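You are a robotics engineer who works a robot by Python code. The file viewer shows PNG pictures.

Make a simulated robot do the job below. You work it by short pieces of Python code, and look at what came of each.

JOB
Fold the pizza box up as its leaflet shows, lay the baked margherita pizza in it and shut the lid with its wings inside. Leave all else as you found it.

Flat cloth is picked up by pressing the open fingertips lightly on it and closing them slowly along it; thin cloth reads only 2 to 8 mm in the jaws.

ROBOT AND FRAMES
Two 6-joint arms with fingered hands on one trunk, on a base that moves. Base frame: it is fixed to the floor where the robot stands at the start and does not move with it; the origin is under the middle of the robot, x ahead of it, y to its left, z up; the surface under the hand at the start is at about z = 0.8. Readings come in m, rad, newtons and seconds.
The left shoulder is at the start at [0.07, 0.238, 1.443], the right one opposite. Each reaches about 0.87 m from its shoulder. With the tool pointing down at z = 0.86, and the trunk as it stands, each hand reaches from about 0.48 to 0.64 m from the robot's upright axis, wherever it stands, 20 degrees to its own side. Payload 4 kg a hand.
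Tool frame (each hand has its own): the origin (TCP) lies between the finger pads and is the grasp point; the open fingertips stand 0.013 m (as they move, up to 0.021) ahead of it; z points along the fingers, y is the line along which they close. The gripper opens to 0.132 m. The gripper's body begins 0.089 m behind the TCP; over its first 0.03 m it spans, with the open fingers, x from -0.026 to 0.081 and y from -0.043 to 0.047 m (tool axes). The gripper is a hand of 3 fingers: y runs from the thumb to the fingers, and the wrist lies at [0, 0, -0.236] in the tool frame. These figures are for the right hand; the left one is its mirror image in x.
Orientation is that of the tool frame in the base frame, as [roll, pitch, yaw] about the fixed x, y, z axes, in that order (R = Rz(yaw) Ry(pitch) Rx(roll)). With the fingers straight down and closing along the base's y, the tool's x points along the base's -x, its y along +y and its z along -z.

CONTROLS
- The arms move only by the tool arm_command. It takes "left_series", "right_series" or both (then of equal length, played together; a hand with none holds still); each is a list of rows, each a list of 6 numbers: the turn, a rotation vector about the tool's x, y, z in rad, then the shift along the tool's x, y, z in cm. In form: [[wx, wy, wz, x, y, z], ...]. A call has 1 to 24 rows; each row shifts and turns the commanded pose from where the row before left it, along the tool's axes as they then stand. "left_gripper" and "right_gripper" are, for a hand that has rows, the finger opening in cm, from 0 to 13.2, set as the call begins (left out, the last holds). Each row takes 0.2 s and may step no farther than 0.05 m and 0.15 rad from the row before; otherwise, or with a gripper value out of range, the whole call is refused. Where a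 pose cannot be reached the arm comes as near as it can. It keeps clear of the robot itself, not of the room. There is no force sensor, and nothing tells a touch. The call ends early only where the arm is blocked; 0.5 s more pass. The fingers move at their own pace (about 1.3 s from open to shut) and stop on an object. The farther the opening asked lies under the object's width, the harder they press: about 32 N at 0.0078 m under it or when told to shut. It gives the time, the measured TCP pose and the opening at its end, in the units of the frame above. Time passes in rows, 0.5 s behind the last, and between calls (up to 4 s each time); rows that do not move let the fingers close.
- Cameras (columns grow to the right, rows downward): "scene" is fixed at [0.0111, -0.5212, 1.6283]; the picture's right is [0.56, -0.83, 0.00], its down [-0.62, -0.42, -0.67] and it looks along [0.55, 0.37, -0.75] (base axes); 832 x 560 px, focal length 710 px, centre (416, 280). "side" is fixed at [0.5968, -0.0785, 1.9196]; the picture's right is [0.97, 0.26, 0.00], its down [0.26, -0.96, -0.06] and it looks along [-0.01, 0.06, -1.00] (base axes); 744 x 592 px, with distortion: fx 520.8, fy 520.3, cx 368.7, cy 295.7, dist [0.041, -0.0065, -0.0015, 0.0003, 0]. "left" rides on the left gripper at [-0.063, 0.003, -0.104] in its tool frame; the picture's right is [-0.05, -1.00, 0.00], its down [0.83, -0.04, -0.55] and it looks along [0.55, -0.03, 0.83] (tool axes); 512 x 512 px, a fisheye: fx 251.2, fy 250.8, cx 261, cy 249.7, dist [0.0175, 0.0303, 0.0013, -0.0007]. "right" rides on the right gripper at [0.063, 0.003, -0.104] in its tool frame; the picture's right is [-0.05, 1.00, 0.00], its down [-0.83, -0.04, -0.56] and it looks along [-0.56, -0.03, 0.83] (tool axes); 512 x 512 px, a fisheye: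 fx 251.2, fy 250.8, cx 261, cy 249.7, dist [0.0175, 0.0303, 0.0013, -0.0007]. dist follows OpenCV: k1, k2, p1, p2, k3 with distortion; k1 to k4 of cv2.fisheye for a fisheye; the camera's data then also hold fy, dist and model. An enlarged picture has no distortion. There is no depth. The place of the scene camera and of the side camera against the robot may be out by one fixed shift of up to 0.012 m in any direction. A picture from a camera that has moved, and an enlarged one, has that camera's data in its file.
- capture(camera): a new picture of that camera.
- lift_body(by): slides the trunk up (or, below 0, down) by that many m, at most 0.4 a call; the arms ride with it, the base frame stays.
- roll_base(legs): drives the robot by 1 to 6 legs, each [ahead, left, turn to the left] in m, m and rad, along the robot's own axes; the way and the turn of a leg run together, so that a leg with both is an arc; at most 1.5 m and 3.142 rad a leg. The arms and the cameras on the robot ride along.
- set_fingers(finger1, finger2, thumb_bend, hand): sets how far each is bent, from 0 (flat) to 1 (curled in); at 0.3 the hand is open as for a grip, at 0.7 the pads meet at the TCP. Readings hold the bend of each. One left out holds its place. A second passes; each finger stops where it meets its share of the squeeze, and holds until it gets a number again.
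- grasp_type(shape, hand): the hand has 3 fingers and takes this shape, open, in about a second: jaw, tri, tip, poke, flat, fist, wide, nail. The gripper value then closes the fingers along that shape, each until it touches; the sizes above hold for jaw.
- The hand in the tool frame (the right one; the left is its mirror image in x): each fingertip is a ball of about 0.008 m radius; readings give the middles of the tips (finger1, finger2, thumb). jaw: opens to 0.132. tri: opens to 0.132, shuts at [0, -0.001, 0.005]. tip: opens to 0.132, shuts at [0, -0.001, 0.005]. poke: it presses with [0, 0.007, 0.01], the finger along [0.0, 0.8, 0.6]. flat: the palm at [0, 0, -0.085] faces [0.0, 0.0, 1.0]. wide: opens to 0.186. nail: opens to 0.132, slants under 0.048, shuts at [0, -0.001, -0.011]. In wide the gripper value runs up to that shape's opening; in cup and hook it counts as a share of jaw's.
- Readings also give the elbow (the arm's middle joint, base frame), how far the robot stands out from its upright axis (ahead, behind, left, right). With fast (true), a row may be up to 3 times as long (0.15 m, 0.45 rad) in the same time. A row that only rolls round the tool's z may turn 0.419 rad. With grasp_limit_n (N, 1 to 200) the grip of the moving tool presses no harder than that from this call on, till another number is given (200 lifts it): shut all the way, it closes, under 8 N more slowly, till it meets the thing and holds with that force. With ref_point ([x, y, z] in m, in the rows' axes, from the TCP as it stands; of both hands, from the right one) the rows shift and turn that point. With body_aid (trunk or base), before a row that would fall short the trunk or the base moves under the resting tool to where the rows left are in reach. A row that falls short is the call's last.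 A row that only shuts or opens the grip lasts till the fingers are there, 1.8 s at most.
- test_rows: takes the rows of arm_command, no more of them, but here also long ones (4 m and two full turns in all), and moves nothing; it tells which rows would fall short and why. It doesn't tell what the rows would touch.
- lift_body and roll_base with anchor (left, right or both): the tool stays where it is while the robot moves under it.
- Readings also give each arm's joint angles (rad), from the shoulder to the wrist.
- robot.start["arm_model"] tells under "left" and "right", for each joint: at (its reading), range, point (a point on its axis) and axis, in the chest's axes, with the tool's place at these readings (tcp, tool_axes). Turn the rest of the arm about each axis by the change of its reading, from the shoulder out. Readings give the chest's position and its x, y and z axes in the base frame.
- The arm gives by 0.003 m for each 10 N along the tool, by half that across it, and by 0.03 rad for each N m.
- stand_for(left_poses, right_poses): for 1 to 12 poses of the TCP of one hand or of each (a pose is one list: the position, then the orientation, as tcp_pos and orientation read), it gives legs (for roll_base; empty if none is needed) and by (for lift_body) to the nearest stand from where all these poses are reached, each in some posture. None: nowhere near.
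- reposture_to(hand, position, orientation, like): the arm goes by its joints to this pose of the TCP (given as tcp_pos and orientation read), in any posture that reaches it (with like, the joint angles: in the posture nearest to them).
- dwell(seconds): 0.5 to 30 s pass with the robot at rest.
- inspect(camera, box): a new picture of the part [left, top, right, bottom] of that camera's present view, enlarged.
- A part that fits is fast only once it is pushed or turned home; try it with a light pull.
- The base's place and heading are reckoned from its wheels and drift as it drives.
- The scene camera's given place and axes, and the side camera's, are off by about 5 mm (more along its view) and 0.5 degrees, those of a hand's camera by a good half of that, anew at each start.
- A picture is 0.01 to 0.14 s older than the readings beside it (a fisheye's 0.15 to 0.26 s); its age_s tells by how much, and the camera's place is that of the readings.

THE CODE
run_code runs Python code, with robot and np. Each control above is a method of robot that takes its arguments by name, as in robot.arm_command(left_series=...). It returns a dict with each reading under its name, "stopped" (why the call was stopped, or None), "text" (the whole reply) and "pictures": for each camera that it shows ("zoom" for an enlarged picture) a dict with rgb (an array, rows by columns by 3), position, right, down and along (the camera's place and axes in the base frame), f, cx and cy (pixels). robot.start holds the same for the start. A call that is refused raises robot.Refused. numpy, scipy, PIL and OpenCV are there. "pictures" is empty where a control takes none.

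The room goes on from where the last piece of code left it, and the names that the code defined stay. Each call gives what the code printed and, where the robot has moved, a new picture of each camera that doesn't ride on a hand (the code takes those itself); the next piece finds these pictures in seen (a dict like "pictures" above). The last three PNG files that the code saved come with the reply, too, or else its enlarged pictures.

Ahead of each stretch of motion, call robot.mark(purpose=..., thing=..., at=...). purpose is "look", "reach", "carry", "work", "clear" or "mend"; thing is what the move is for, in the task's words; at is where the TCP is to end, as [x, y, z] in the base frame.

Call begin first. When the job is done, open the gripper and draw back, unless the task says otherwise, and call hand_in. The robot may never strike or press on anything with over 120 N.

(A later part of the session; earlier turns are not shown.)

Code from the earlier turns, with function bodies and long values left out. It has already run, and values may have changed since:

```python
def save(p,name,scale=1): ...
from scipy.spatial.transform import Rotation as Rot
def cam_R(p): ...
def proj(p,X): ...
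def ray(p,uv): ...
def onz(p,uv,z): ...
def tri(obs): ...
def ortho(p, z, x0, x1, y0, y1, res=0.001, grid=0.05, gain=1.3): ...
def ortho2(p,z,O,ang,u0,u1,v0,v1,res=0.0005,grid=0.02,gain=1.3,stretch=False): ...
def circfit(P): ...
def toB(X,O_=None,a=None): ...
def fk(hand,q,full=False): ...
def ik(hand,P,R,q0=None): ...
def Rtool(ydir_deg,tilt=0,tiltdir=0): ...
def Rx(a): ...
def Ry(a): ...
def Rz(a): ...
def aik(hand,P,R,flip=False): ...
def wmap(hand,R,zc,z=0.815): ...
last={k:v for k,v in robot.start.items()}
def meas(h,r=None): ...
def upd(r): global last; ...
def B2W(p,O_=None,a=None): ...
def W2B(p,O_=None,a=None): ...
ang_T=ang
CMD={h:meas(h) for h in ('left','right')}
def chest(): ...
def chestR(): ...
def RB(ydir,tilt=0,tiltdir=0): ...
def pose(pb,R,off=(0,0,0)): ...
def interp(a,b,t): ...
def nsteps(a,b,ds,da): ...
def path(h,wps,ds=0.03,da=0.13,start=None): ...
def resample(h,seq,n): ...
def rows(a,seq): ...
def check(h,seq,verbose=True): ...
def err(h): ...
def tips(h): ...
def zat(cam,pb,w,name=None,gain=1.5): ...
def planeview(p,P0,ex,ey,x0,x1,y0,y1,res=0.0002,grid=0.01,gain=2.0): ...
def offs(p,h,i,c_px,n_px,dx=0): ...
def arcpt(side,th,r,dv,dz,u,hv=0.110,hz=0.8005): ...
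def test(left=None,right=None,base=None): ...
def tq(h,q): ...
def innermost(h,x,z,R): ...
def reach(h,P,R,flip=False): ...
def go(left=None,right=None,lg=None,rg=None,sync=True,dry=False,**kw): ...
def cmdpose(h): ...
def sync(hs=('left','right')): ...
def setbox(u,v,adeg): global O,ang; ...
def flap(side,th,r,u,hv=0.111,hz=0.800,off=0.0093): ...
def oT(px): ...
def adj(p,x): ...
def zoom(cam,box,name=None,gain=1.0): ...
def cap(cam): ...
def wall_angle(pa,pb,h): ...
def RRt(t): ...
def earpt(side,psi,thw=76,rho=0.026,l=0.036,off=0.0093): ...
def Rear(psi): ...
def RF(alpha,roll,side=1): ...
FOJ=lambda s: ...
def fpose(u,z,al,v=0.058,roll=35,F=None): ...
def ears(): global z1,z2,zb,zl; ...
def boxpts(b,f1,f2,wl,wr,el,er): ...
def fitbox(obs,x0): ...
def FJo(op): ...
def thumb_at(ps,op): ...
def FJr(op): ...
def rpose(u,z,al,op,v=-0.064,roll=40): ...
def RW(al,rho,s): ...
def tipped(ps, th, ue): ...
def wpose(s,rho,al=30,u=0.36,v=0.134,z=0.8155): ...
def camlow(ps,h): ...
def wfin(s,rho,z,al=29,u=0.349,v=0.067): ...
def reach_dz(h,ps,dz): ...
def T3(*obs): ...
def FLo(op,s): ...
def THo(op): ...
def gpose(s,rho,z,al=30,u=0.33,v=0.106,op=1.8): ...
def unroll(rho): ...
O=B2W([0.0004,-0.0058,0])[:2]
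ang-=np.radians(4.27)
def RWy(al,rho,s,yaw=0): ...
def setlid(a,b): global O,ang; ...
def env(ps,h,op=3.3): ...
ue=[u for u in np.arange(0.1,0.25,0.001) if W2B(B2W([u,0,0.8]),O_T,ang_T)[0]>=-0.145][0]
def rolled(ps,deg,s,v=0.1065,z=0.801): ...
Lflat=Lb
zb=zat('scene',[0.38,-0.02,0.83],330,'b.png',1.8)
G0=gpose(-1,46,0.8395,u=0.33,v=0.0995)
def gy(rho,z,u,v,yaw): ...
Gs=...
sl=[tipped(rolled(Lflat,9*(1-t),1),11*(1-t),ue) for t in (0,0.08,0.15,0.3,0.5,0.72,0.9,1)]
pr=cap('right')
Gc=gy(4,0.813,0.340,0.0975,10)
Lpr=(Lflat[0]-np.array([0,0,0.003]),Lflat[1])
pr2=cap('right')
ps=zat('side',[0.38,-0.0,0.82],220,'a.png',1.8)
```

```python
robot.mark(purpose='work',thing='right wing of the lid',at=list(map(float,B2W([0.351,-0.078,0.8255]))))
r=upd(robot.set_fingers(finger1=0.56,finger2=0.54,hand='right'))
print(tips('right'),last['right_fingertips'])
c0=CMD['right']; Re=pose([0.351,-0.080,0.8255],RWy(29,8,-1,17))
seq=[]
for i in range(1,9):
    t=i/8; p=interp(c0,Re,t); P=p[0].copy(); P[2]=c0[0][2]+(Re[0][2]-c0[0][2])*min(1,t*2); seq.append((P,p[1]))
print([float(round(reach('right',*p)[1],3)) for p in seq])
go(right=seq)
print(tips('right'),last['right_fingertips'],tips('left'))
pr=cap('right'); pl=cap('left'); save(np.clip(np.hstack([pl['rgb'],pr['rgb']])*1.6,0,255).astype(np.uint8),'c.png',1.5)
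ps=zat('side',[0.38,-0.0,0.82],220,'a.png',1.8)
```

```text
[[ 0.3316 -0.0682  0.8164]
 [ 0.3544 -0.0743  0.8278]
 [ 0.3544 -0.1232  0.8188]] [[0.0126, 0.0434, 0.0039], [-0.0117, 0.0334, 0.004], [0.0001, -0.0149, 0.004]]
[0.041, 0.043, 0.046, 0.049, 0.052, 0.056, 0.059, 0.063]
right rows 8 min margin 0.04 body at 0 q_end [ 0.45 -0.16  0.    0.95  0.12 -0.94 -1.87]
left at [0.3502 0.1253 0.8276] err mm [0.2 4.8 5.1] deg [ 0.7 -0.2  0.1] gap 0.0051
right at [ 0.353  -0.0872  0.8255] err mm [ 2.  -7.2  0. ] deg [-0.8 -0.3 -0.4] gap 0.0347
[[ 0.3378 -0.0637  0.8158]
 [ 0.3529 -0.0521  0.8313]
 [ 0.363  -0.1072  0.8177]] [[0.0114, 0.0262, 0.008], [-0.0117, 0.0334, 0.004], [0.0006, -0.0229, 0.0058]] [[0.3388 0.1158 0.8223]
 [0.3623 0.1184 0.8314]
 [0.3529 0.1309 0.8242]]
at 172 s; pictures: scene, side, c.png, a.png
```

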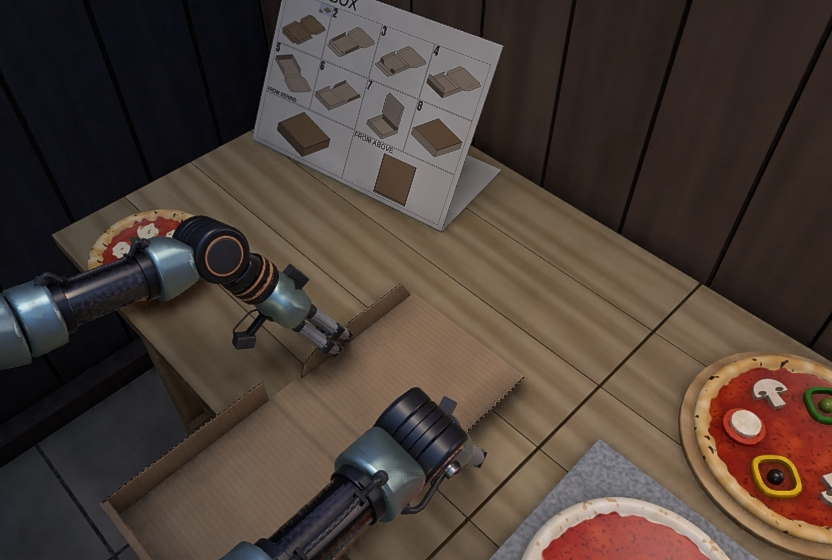

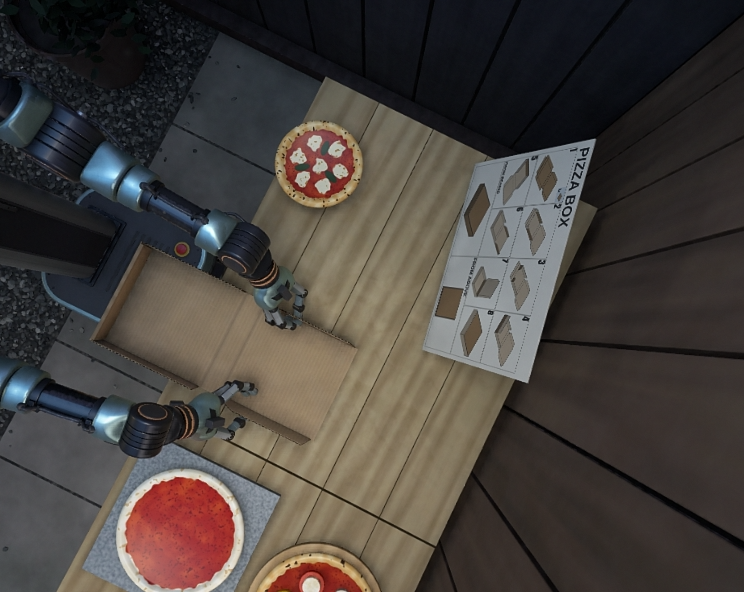

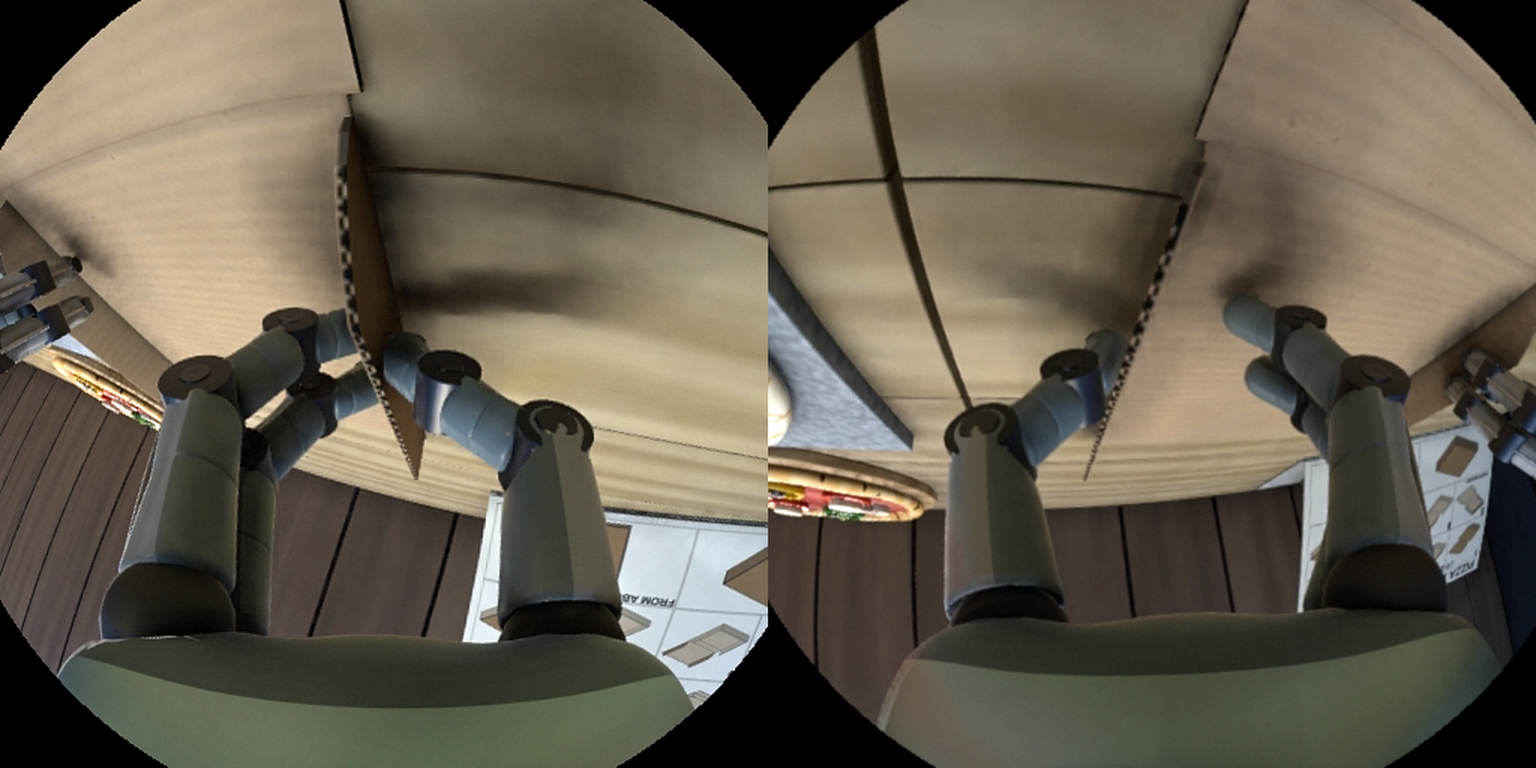

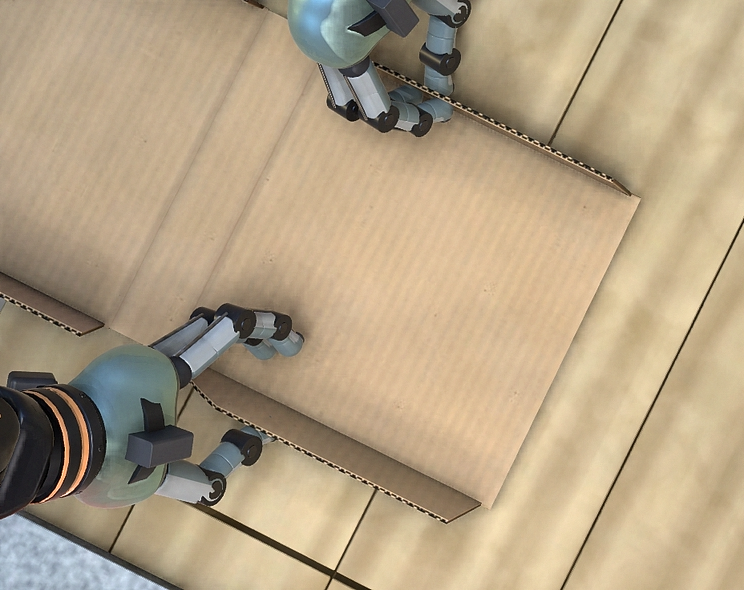

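```python
r=upd(robot.set_fingers(thumb_bend=0.92,hand='right'))
print(tips('right'),last['right_fingertips'],last['right_bend'],err('right'),err('left'))
pr=cap('right'); pl=cap('left'); save(np.clip(np.hstack([pl['rgb'],pr['rgb']])*1.6,0,255).astype(np.uint8),'c.png',1.5)
ps=zat('side',[0.38,-0.0,0.82],220,'a.png',1.8)
```

```text
[[ 0.3372 -0.0626  0.8173]
 [ 0.3522 -0.051   0.8328]
 [ 0.3578 -0.0947  0.8226]] [[0.0114, 0.0262, 0.008], [-0.0117, 0.0334, 0.004], [-0.0001, -0.0103, 0.0038]] [0.58, 0.54, 0.68] (array([ 1.4683, -6.1125,  1.5   ]), array([-0.7024, -0.4468, -0.29  ])) (array([0.6035, 6.8555, 5.2   ]), array([ 0.9272, -0.396 ,  0.1094]))
at 173 s; pictures: scene, side, c.png, a.png
```

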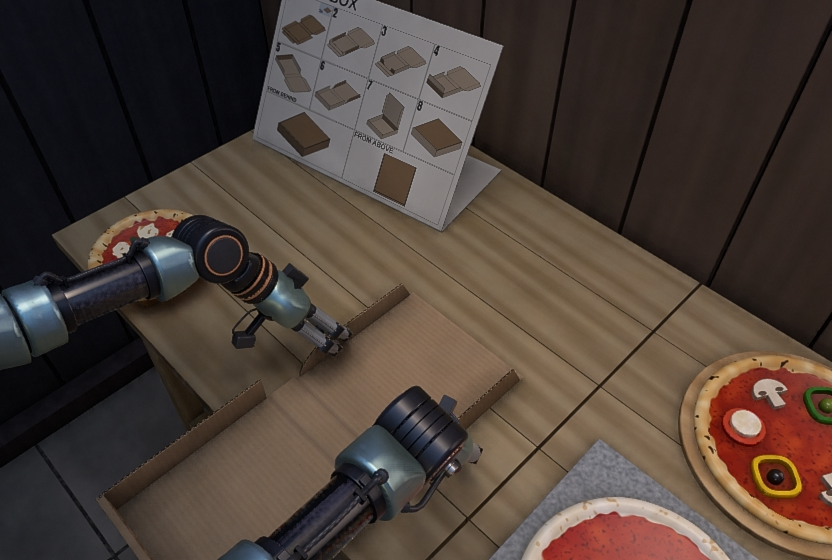

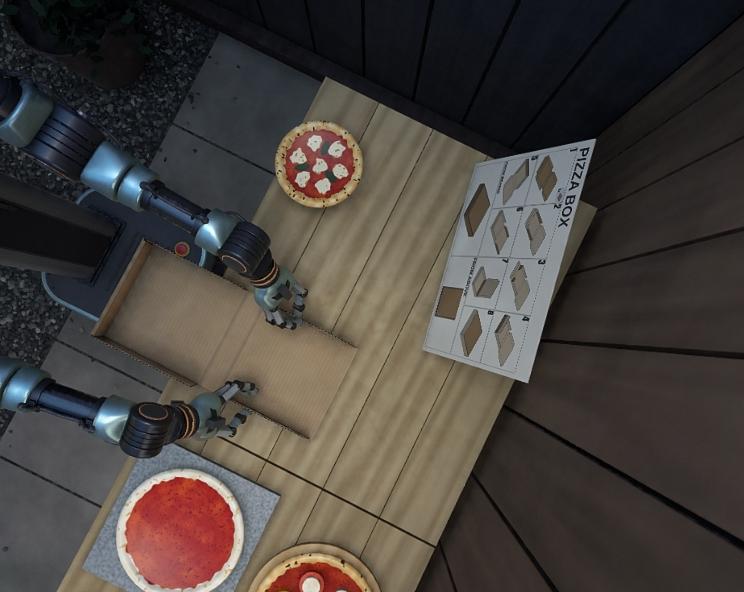

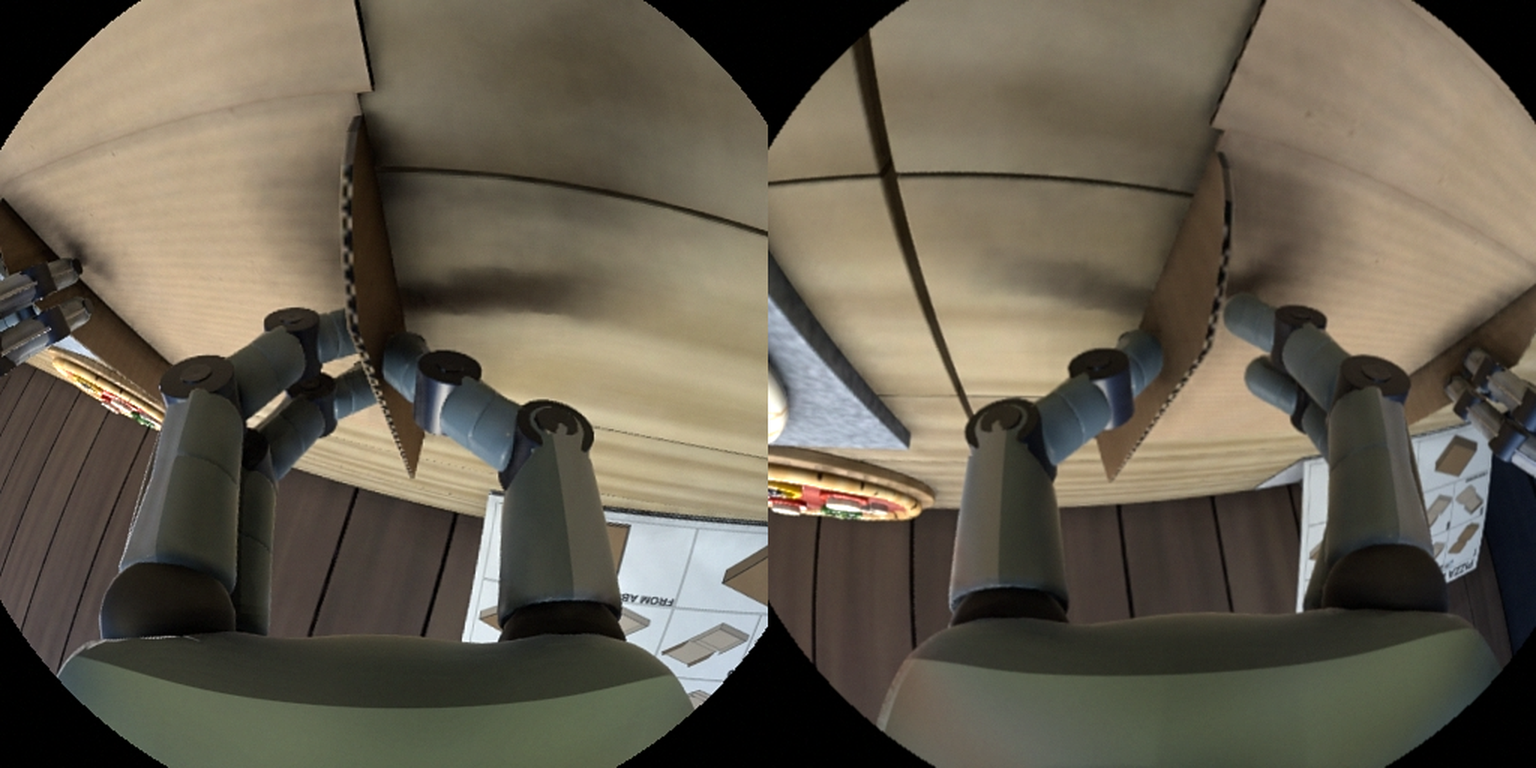

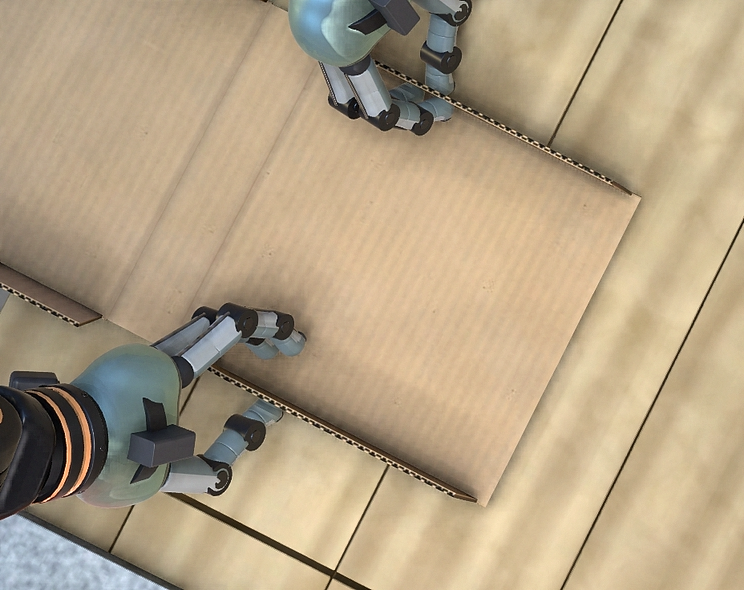

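```python
Re2=pose([0.349,-0.069,0.8265],RWy(29,9,-1,19)); print(reach('right',*Re2)[1:])
robot.mark(purpose='work',thing='right wing of the lid',at=list(map(float,Re2[0])))
go(right=path('right',[Re2],ds=0.003))
print(tips('right'),last['right_fingertips'],last['right_bend'])
pr=cap('right'); pl=cap('left'); save(np.clip(np.hstack([pl['rgb'],pr['rgb']])*1.6,0,255).astype(np.uint8),'c.png',1.5)
ps=zat('side',[0.38,-0.0,0.82],220,'a.png',1.8)
```

```text
(np.float64(0.0613310999331476), 'body')
right rows 4 min margin 0.06 body at 3 q_end [ 0.46 -0.16  0.    0.93  0.16 -0.95 -1.92]
left at [0.3506 0.1274 0.8278] err mm [0.6 6.9 5.3] deg [ 0.9 -0.5 -0. ] gap 0.0048
right at [ 0.3508 -0.0778  0.8276] err mm [ 1.8 -8.8  1.1] deg [-0.8 -0.3 -0.7] gap 0.0236
[[ 0.3346 -0.0547  0.8183]
 [ 0.3494 -0.0427  0.8339]
 [ 0.3561 -0.0861  0.823 ]] [[0.0114, 0.0262, 0.008], [-0.0117, 0.0334, 0.004], [0.0002, -0.0102, 0.0038]] [0.58, 0.54, 0.68]
at 174 s; pictures: scene, side, c.png, a.png
```

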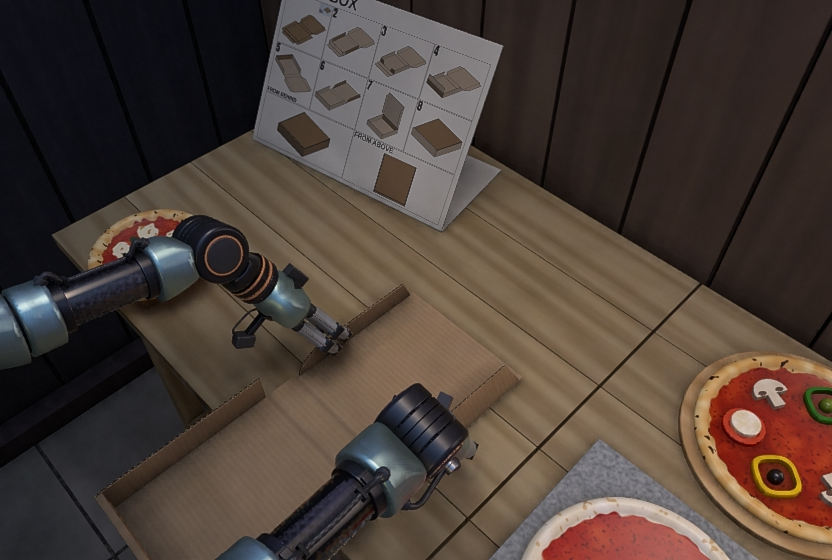

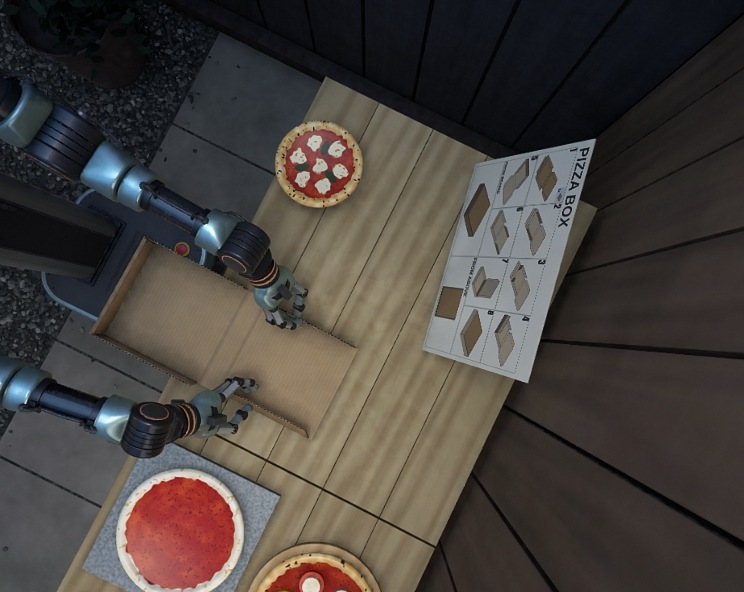

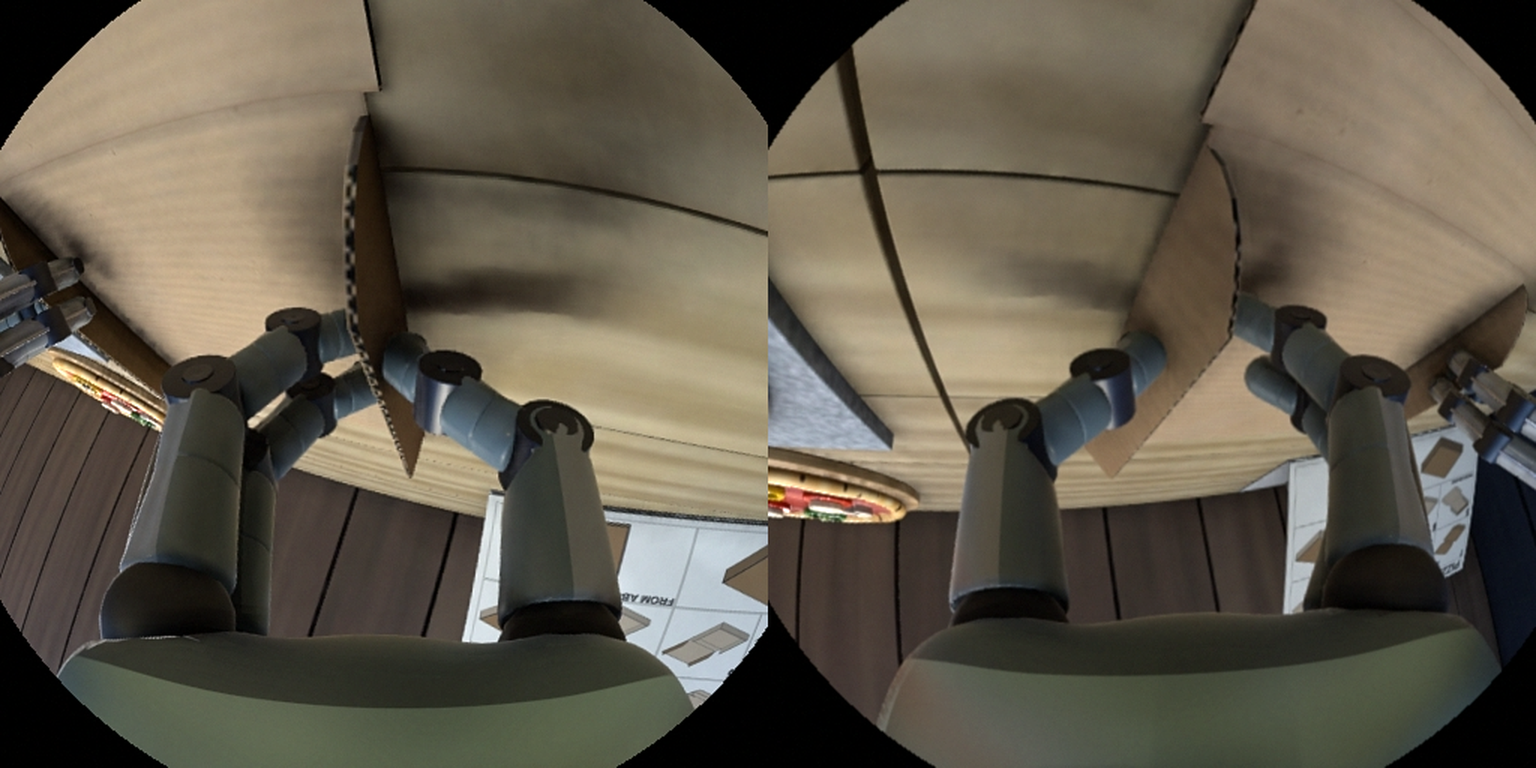

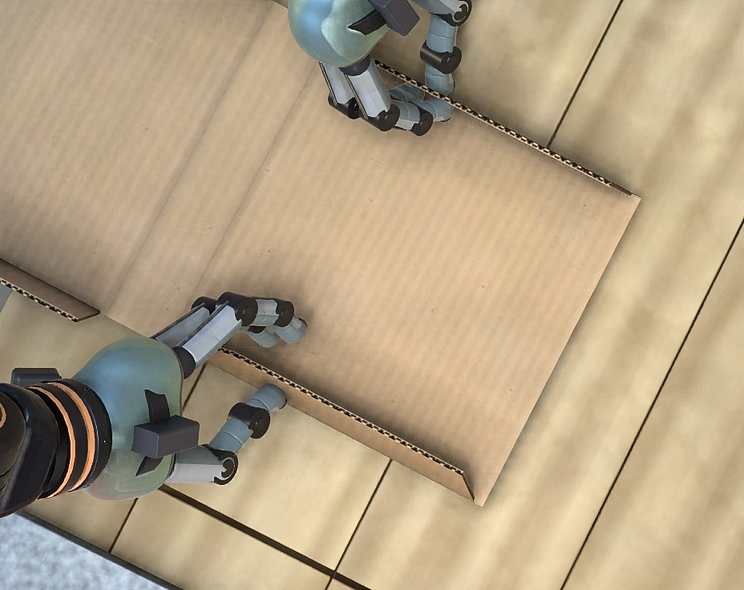

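```python
pz=zoom('side',[262,108,378,220],'a.png',1.5)
pq=zoom('scene',[75,200,230,310],'b.png',2.0)
PC=np.array([0.410,0.221])
im=ortho2(pz,0.840,PC,ang_T,-0.11,0.11,-0.11,0.11,0.0003,0.02,1.5); save(im,'c.png')
print(robot.start.keys()); 
```

```text
dict_keys(['stopped', 'text', 'clock', 'left_tcp_pos', 'left_orientation', 'left_finger_gap', 'left_shape', 'left_bend', 'left_fingertips', 'left_joint angles', 'left_elbow', 'right_tcp_pos', 'right_orientation', 'right_finger_gap', 'right_shape', 'right_bend', 'right_fingertips', 'right_joint angles', 'right_elbow', 'trunk travel left (down, up)', 'robot x, y, heading', 'stands out', 'chest position', 'chest axes', 'pictures', 'arm_model'])
at 174 s; pictures: a.png, b.png, c.png
```

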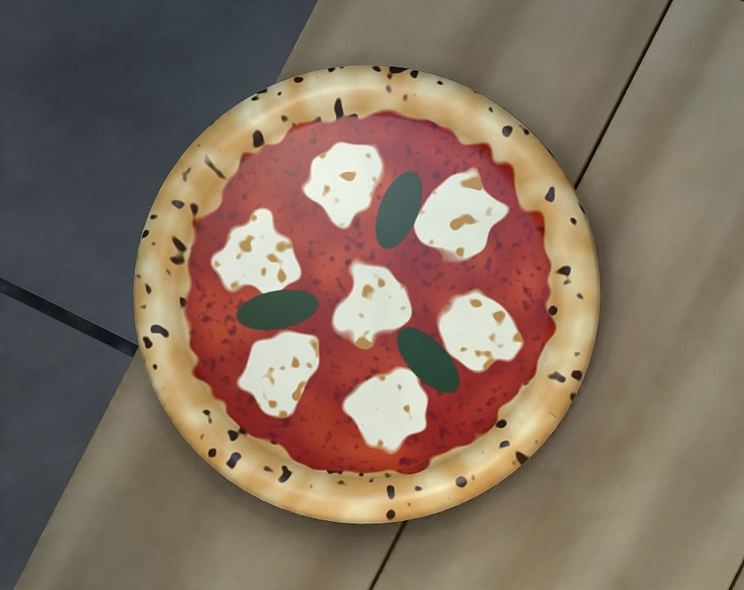

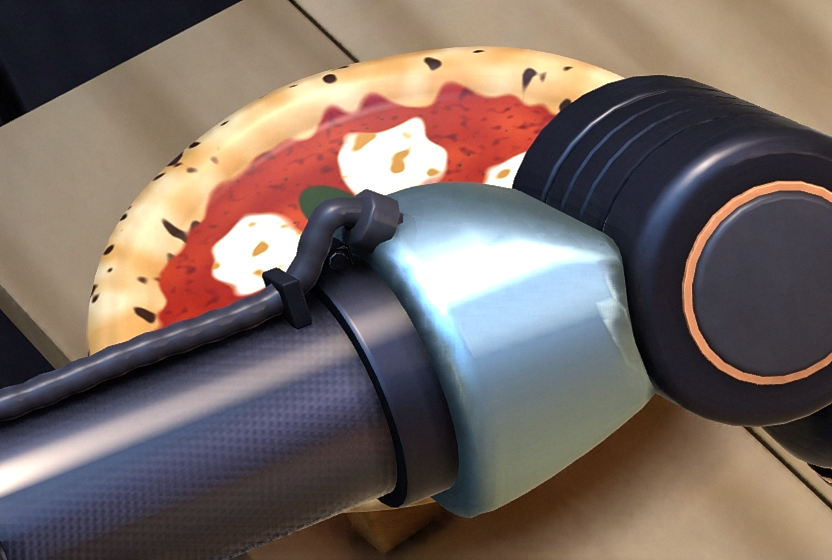

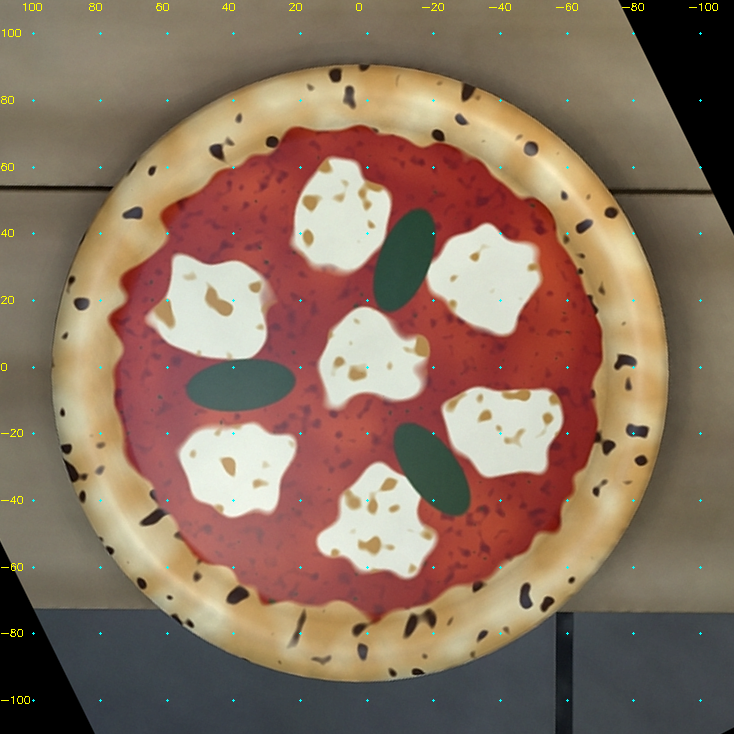

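```python
r1=pose([0.350,-0.112,0.830],RWy(29,12,-1,12)); r2=pose([0.342,-0.112,0.868],RWy(29,18,-1,18))
THc=np.array([0,-0.0135,0.004])
Ha=pose([0.197,-0.035,0.858],RF(33,36,-1),THc); Hb=pose([0.197,-0.030,0.8125],RF(33,36,-1),THc); Hc=pose([0.197,-0.030,0.8035],RF(33,36,-1),THc)
sr=path('right',[r1+(0.012,),r2+(0.02,)],da=0.13); s2=path('right',[Ha],ds=0.03,da=0.14,start=r2); s3=path('right',[Hb+(0.016,),Hc+(0.005,)],start=Ha)
print([float(round(reach('right',*p[:2])[1],2)) for p in sr+s2+s3])
print([camlow(p,'right').round(3) for p in (sr+s2+s3)[3::2]])
print([min(W2B(p[0]+p[1]@np.array(t))[2] for t in ([0.012,0.03,0.005],[-0.012,0.03,0.005],[0,-0.0135,0.004])).round(3) for p in sr+s2])
for du in (0.15,0.17,0.19):
    for al in (33,42): print(du,al,reach('right',*pose([0.197+du,-0.03,0.808],RF(al,36,-1),THc))[1:])
```

```text
[0.08, 0.09, 0.11, 0.13, 0.16, 0.19, 0.17, 0.16, 0.14, 0.14, 0.13, 0.12, 0.11, 0.1, 0.09, 0.07, 0.05, 0.03, 0.01, 0.01, 0.01, 0.02, 0.02, 0.02]
[array([ 0.248, -0.167,  0.86 ]), array([ 0.25 , -0.184,  0.894]), array([ 0.22 , -0.156,  0.898]), array([ 0.193, -0.128,  0.905]), array([ 0.172, -0.099,  0.915]), array([ 0.155, -0.072,  0.927]), array([ 0.142, -0.049,  0.94 ]), array([ 0.133, -0.029,  0.952]), array([ 0.13 , -0.018,  0.943]), array([ 0.13 , -0.015,  0.913]), array([ 0.13 , -0.015,  0.904])]
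[np.float64(0.822), np.float64(0.823), np.float64(0.823), np.float64(0.824), np.float64(0.843), np.float64(0.861), np.float64(0.86), np.float64(0.859), np.float64(0.858), np.float64(0.857), np.float64(0.857), np.float64(0.856), np.float64(0.856), np.float64(0.856), np.float64(0.856), np.float64(0.856), np.float64(0.857), np.float64(0.857), np.float64(0.858)]
0.15 33 (np.float64(0.15265903119071123), 'body')
0.15 42 (np.float64(0.11686211151130066), 'body')
0.17 33 (np.float64(-0.056295751029823704), 'stretch')
0.17 42 (np.float64(0.14154618542658093), 'stretch')
0.19 33 (np.float64(-0.23435199193125414), 'far')
0.19 42 (np.float64(-0.14788146837990893), 'far')
at 174 s; pictures: none, as the robot has not moved
```

```python
r2=pose([0.338,-0.108,0.872],RWy(29,18,-1,20))
THc=np.array([0,-0.009,0.004])
Ha=pose([0.197,-0.04,0.866],RF(35,38,-1),THc); Hb=pose([0.197,-0.032,0.8125],RF(35,38,-1),THc); Hc=pose([0.197,-0.032,0.8035],RF(35,38,-1),THc)
sr=path('right',[r1+(0.012,),r2+(0.022,)],da=0.13)
Ln=(Lflat[0]+Rz(ang)@np.array([0,0.003,0.0]),Lflat[1])
robot.mark(purpose='clear',thing='right wing of the lid',at=list(map(float,r2[0])))
go(right=sr,left=path('left',[Ln],ds=0.001)[-len(sr):])
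ps=zat('side',[0.38,-0.0,0.82],220,'a.png',1.8)
s2=path('right',[Ha,Hb+(0.02,),Hc+(0.005,)],ds=0.03,da=0.14)
robot.mark(purpose='reach',thing='floor of the pizza box, to hold it down',at=list(map(float,Hc[0])))
go(right=s2,rg=0)
print(tips('right'),last['right_fingertips'],tips('left'))
ps=zoom('side',[80,200,430,480])
a=ortho2(ps,0.8013,O,ang,0.2,0.53,-0.18,0.18,0.0005,0.02,1.8); b=ortho2(ps,0.843,O,ang,-0.04,0.29,-0.18,0.18,0.0005,0.02,1.8)
save(np.hstack([a,b[:a.shape[0]]]),'b.png')
```

```text
left rows 6 min margin 0.13 body at 0 q_end [ 0.47 -0.1   0.    0.91  0.31 -0.9  -1.81]
right rows 6 min margin 0.08 body at 0 q_end [ 0.43 -0.03  0.    1.13  0.46 -1.19 -2.04]
left at [0.3495 0.126  0.8257] err mm [-0.5  2.5  0.2] deg [ 0.3  0.2 -0.1] gap 0.0045
right at [ 0.3384 -0.111   0.8745] err mm [ 0.4 -3.   2.5] deg [-0.4  0.1 -0.6] gap 0.0146
right rows 18 min margin 0.04 body at 12 q_end [-0.06 -0.13  0.    1.4   0.71 -0.89 -0.55]
left at [0.3479 0.1239 0.8279] err mm [-2.1  0.4  2.4] deg [-0.3  0.  -0.2] gap 0.004
right at [ 0.2062 -0.0314  0.8218] err mm [ 3.6  3.1 10.6] deg [-1.2  1.1 -1.3] gap 0.0
[[ 0.2053 -0.0202  0.8271]
 [ 0.213  -0.0389  0.8139]
 [ 0.2089 -0.0315  0.8239]] [[0.0119, 0.0021, 0.0027], [-0.0122, 0.0013, 0.0039], [0.0001, 0.0034, -0.0002]] [[0.3373 0.1154 0.822 ]
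 [0.3599 0.1177 0.8322]
 [0.3509 0.1296 0.8227]]
at 180 s; pictures: scene, side, a.png, b.png
```

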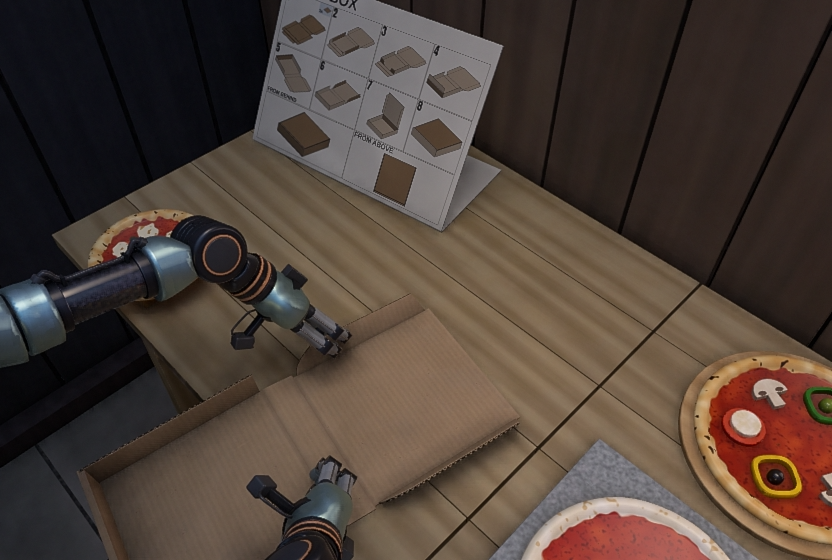

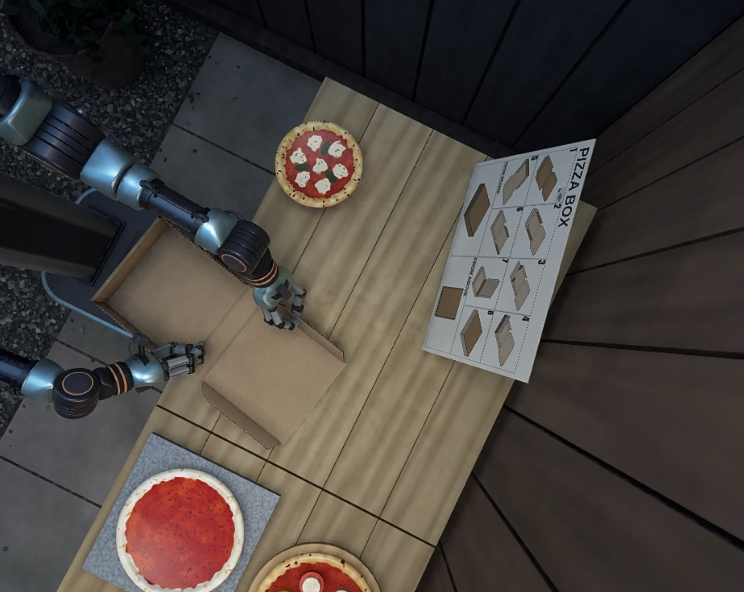

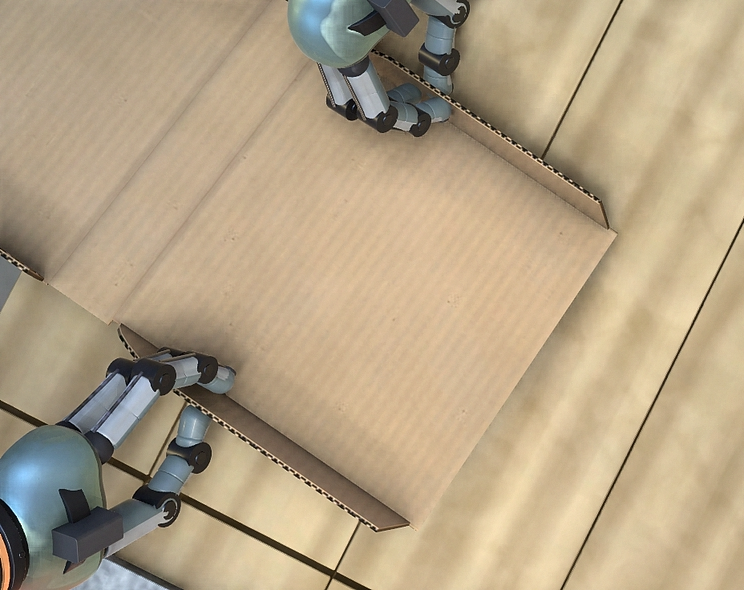

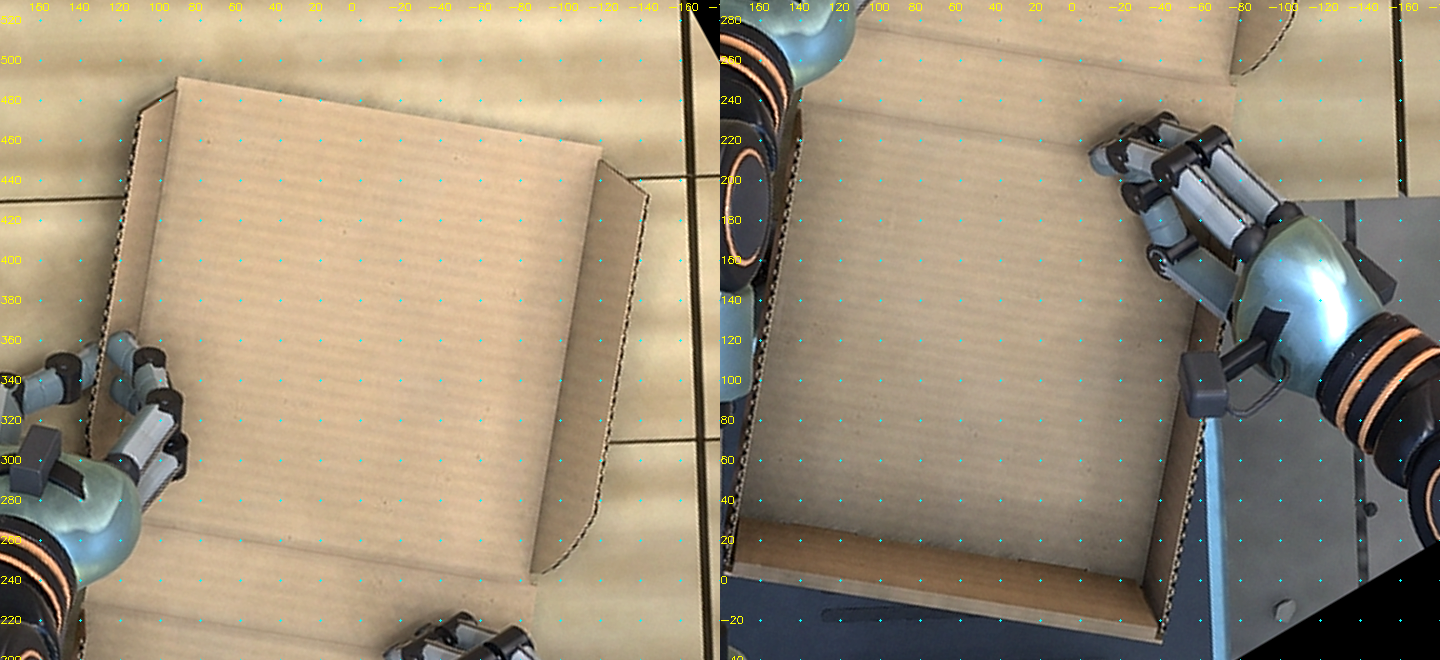

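```python
piv=B2W([0.35,0.122,0]); Lc=CMD['left']; Rc0=CMD['right']
up=np.array([0,0,0.0065]); sl=[]; sr=[]
for i in range(0,5):
    t=i/4; fw=Rz(ang)@np.array([0.018*t,0,0]); Rt=Rz(np.radians(11.4*t))
    P=piv+Rt@(Rc0[0]+up+Rz(ang)@np.array([0.003,0.002,0])-piv)+fw
    sr.append((P,Rc0[1])); sl.append((Lc[0]+fw+np.array([0,0,0.002]),Rz(np.radians(2*t))@Lc[1]))
robot.mark(purpose='mend',thing='pizza box, turned straight',at=list(map(float,sr[-1][0])))
go(left=sl,right=sr)
print(tips('right'),tips('left'))
ps=zoom('side',[80,200,430,480])
a=ortho2(ps,0.8013,O,ang,0.2,0.53,-0.18,0.18,0.0005,0.02,1.8); b=ortho2(ps,0.843,O,ang,-0.04,0.29,-0.18,0.18,0.0005,0.02,1.8)
save(np.hstack([a,b[:a.shape[0]]]),'b.png')
```

```text
left rows 5 min margin 0.13 body at 0 q_end [ 0.56 -0.11  0.    0.76  0.29 -0.83 -1.77]
right rows 5 min margin 0.05 body at 0 q_end [ 0.12 -0.05  0.    1.23  0.79 -0.9  -0.55]
left at [0.3676 0.122  0.8266] err mm [-0.4 -1.5 -0.9] deg [-0.2  0.5  0.1] gap 0.0045
right at [ 0.2587 -0.0567  0.8212] err mm [1.8 1.2 3.5] deg [-0.6  0.6 -0.6] gap 0.0
[[ 0.2598 -0.0448  0.8267]
 [ 0.2657 -0.0641  0.8133]
 [ 0.2605 -0.0564  0.8212]] [[0.3567 0.112  0.8219]
 [0.3798 0.1163 0.8307]
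 [0.3702 0.1279 0.8213]]
at 181 s; pictures: scene, side, b.png
```

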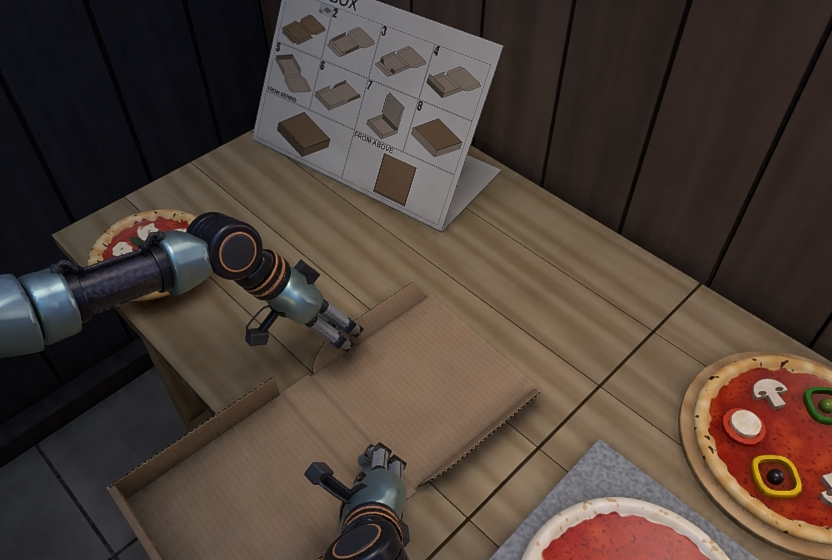

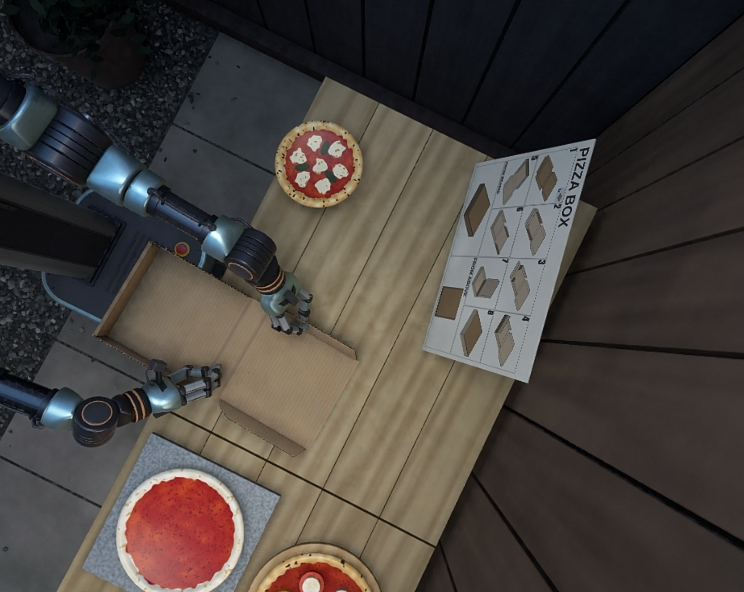

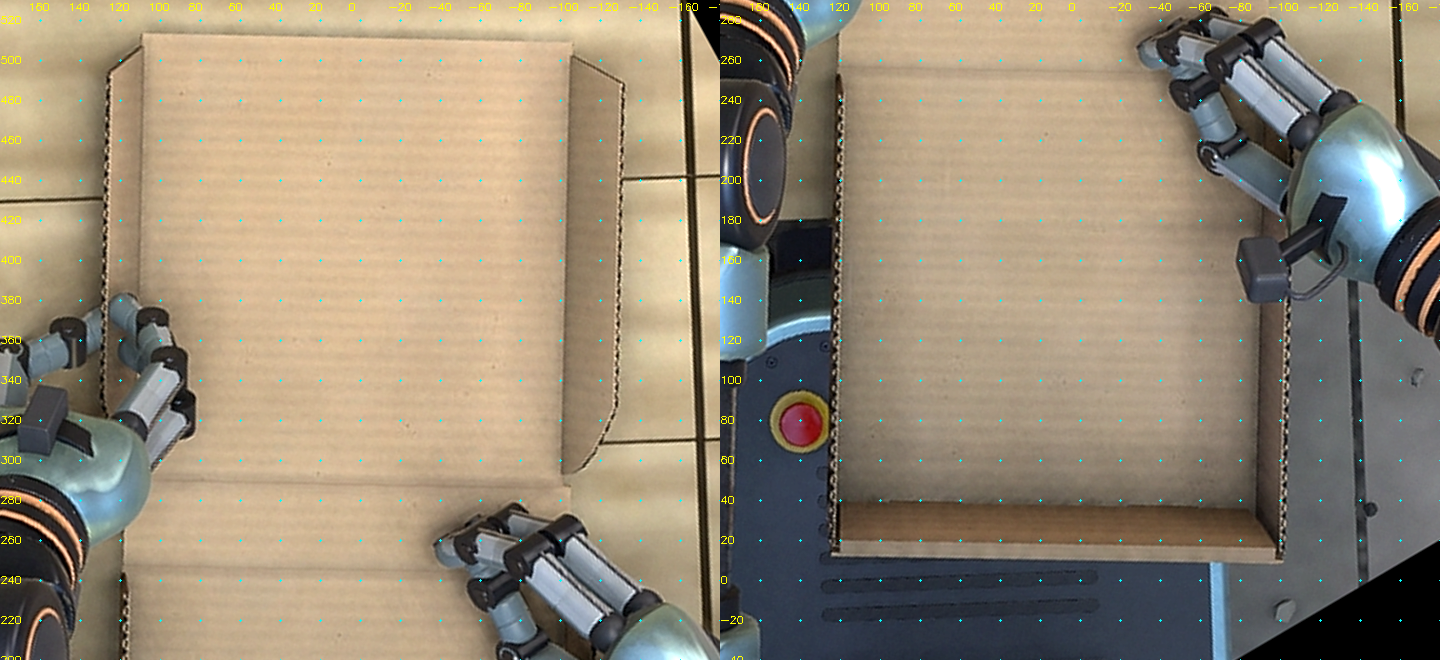

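```python
setlid(np.array([0.5135,0.1085,0]),np.array([0.5085,-0.106,0]))
FS=np.array([-0.0122,0.0013,0.0039]); Rr=RF(35,38,-1)
h1=(meas('right')[0]+Rz(ang)@np.array([-0.004,0,0.008]),CMD['right'][1])
Ha=pose([0.195,-0.04,0.822],Rr,FS); Hb=pose([0.187,-0.04,0.8135],Rr,FS); Hc=pose([0.187,-0.04,0.8055],Rr,FS)
sr=[h1]+path('right',[Ha,Hb,Hc+(0.005,)],ds=0.025,start=h1)
robot.mark(purpose='reach',thing='floor of the pizza box, to hold it down',at=list(map(float,Hc[0])))
go(right=sr)
print(tips('right'))
L0=(meas('left')[0],CMD['left'][1]); print(W2B(L0[0]))
def raised(th,lag,roll):
    p=rolled(L0,roll,1)
    n=Rz(ang)@np.array([0,np.sin(np.radians(62)),-np.cos(np.radians(62))]); Rt=Rot.from_rotvec(n*np.radians(lag)).as_matrix()
    c=p[0]+p[1]@np.array([0,0,0.002]); p=(c+Rt@(p[0]-c),Rt@p[1])
    piv=B2W([0.231,0,0.8015]); Rt=Rz(ang)@Ry(-np.radians(th))@Rz(-ang)
    return (piv+Rt@(p[0]-piv),Rt@p[1])
ths=np.linspace(0,88,14)[1:]
sl=[raised(t,max(0,t-35)*0.7,8*min(1,t/30)) for t in ths]
print([float(round(reach('left',*p)[1],2)) for p in sl]); print([camlow(p,'left').round(3) for p in sl[::3]],W2B(sl[-1][0]))
go(left=sl,dry=True)
```

```text
shift [0.0141 0.0128] -1.3353241383935073
right rows 7 min margin 0.00 body at 3 q_end [-0.1  -0.17  0.    1.44  0.66 -0.88 -0.53]
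right hand would fall short: row 4, 5 (row 4: the arm would meet the robot's body; short by 0.004 m and 0.0 rad; the last pose is in reach with the trunk moved by 0.05 m; with body_aid the robot looks for a place from which the rows are in reach)
right fingertips at the last pose, as now bent (base frame): [[0.259, -0.199, 0.819], [0.261, -0.219, 0.805], [0.256, -0.21, 0.813]]
Traceback (most recent call last):
  File "code143", line 7, in <module>
    go(right=sr)
    ~~^^^^^^^^^^
  File "code32", line 12, in go
    if not dry: raise Exception('not in reach')
                ^^^^^^^^^^^^^^^^^^^^^^^^^^^^^^^
Exception: not in reach
at 182 s; pictures: scene, side
```

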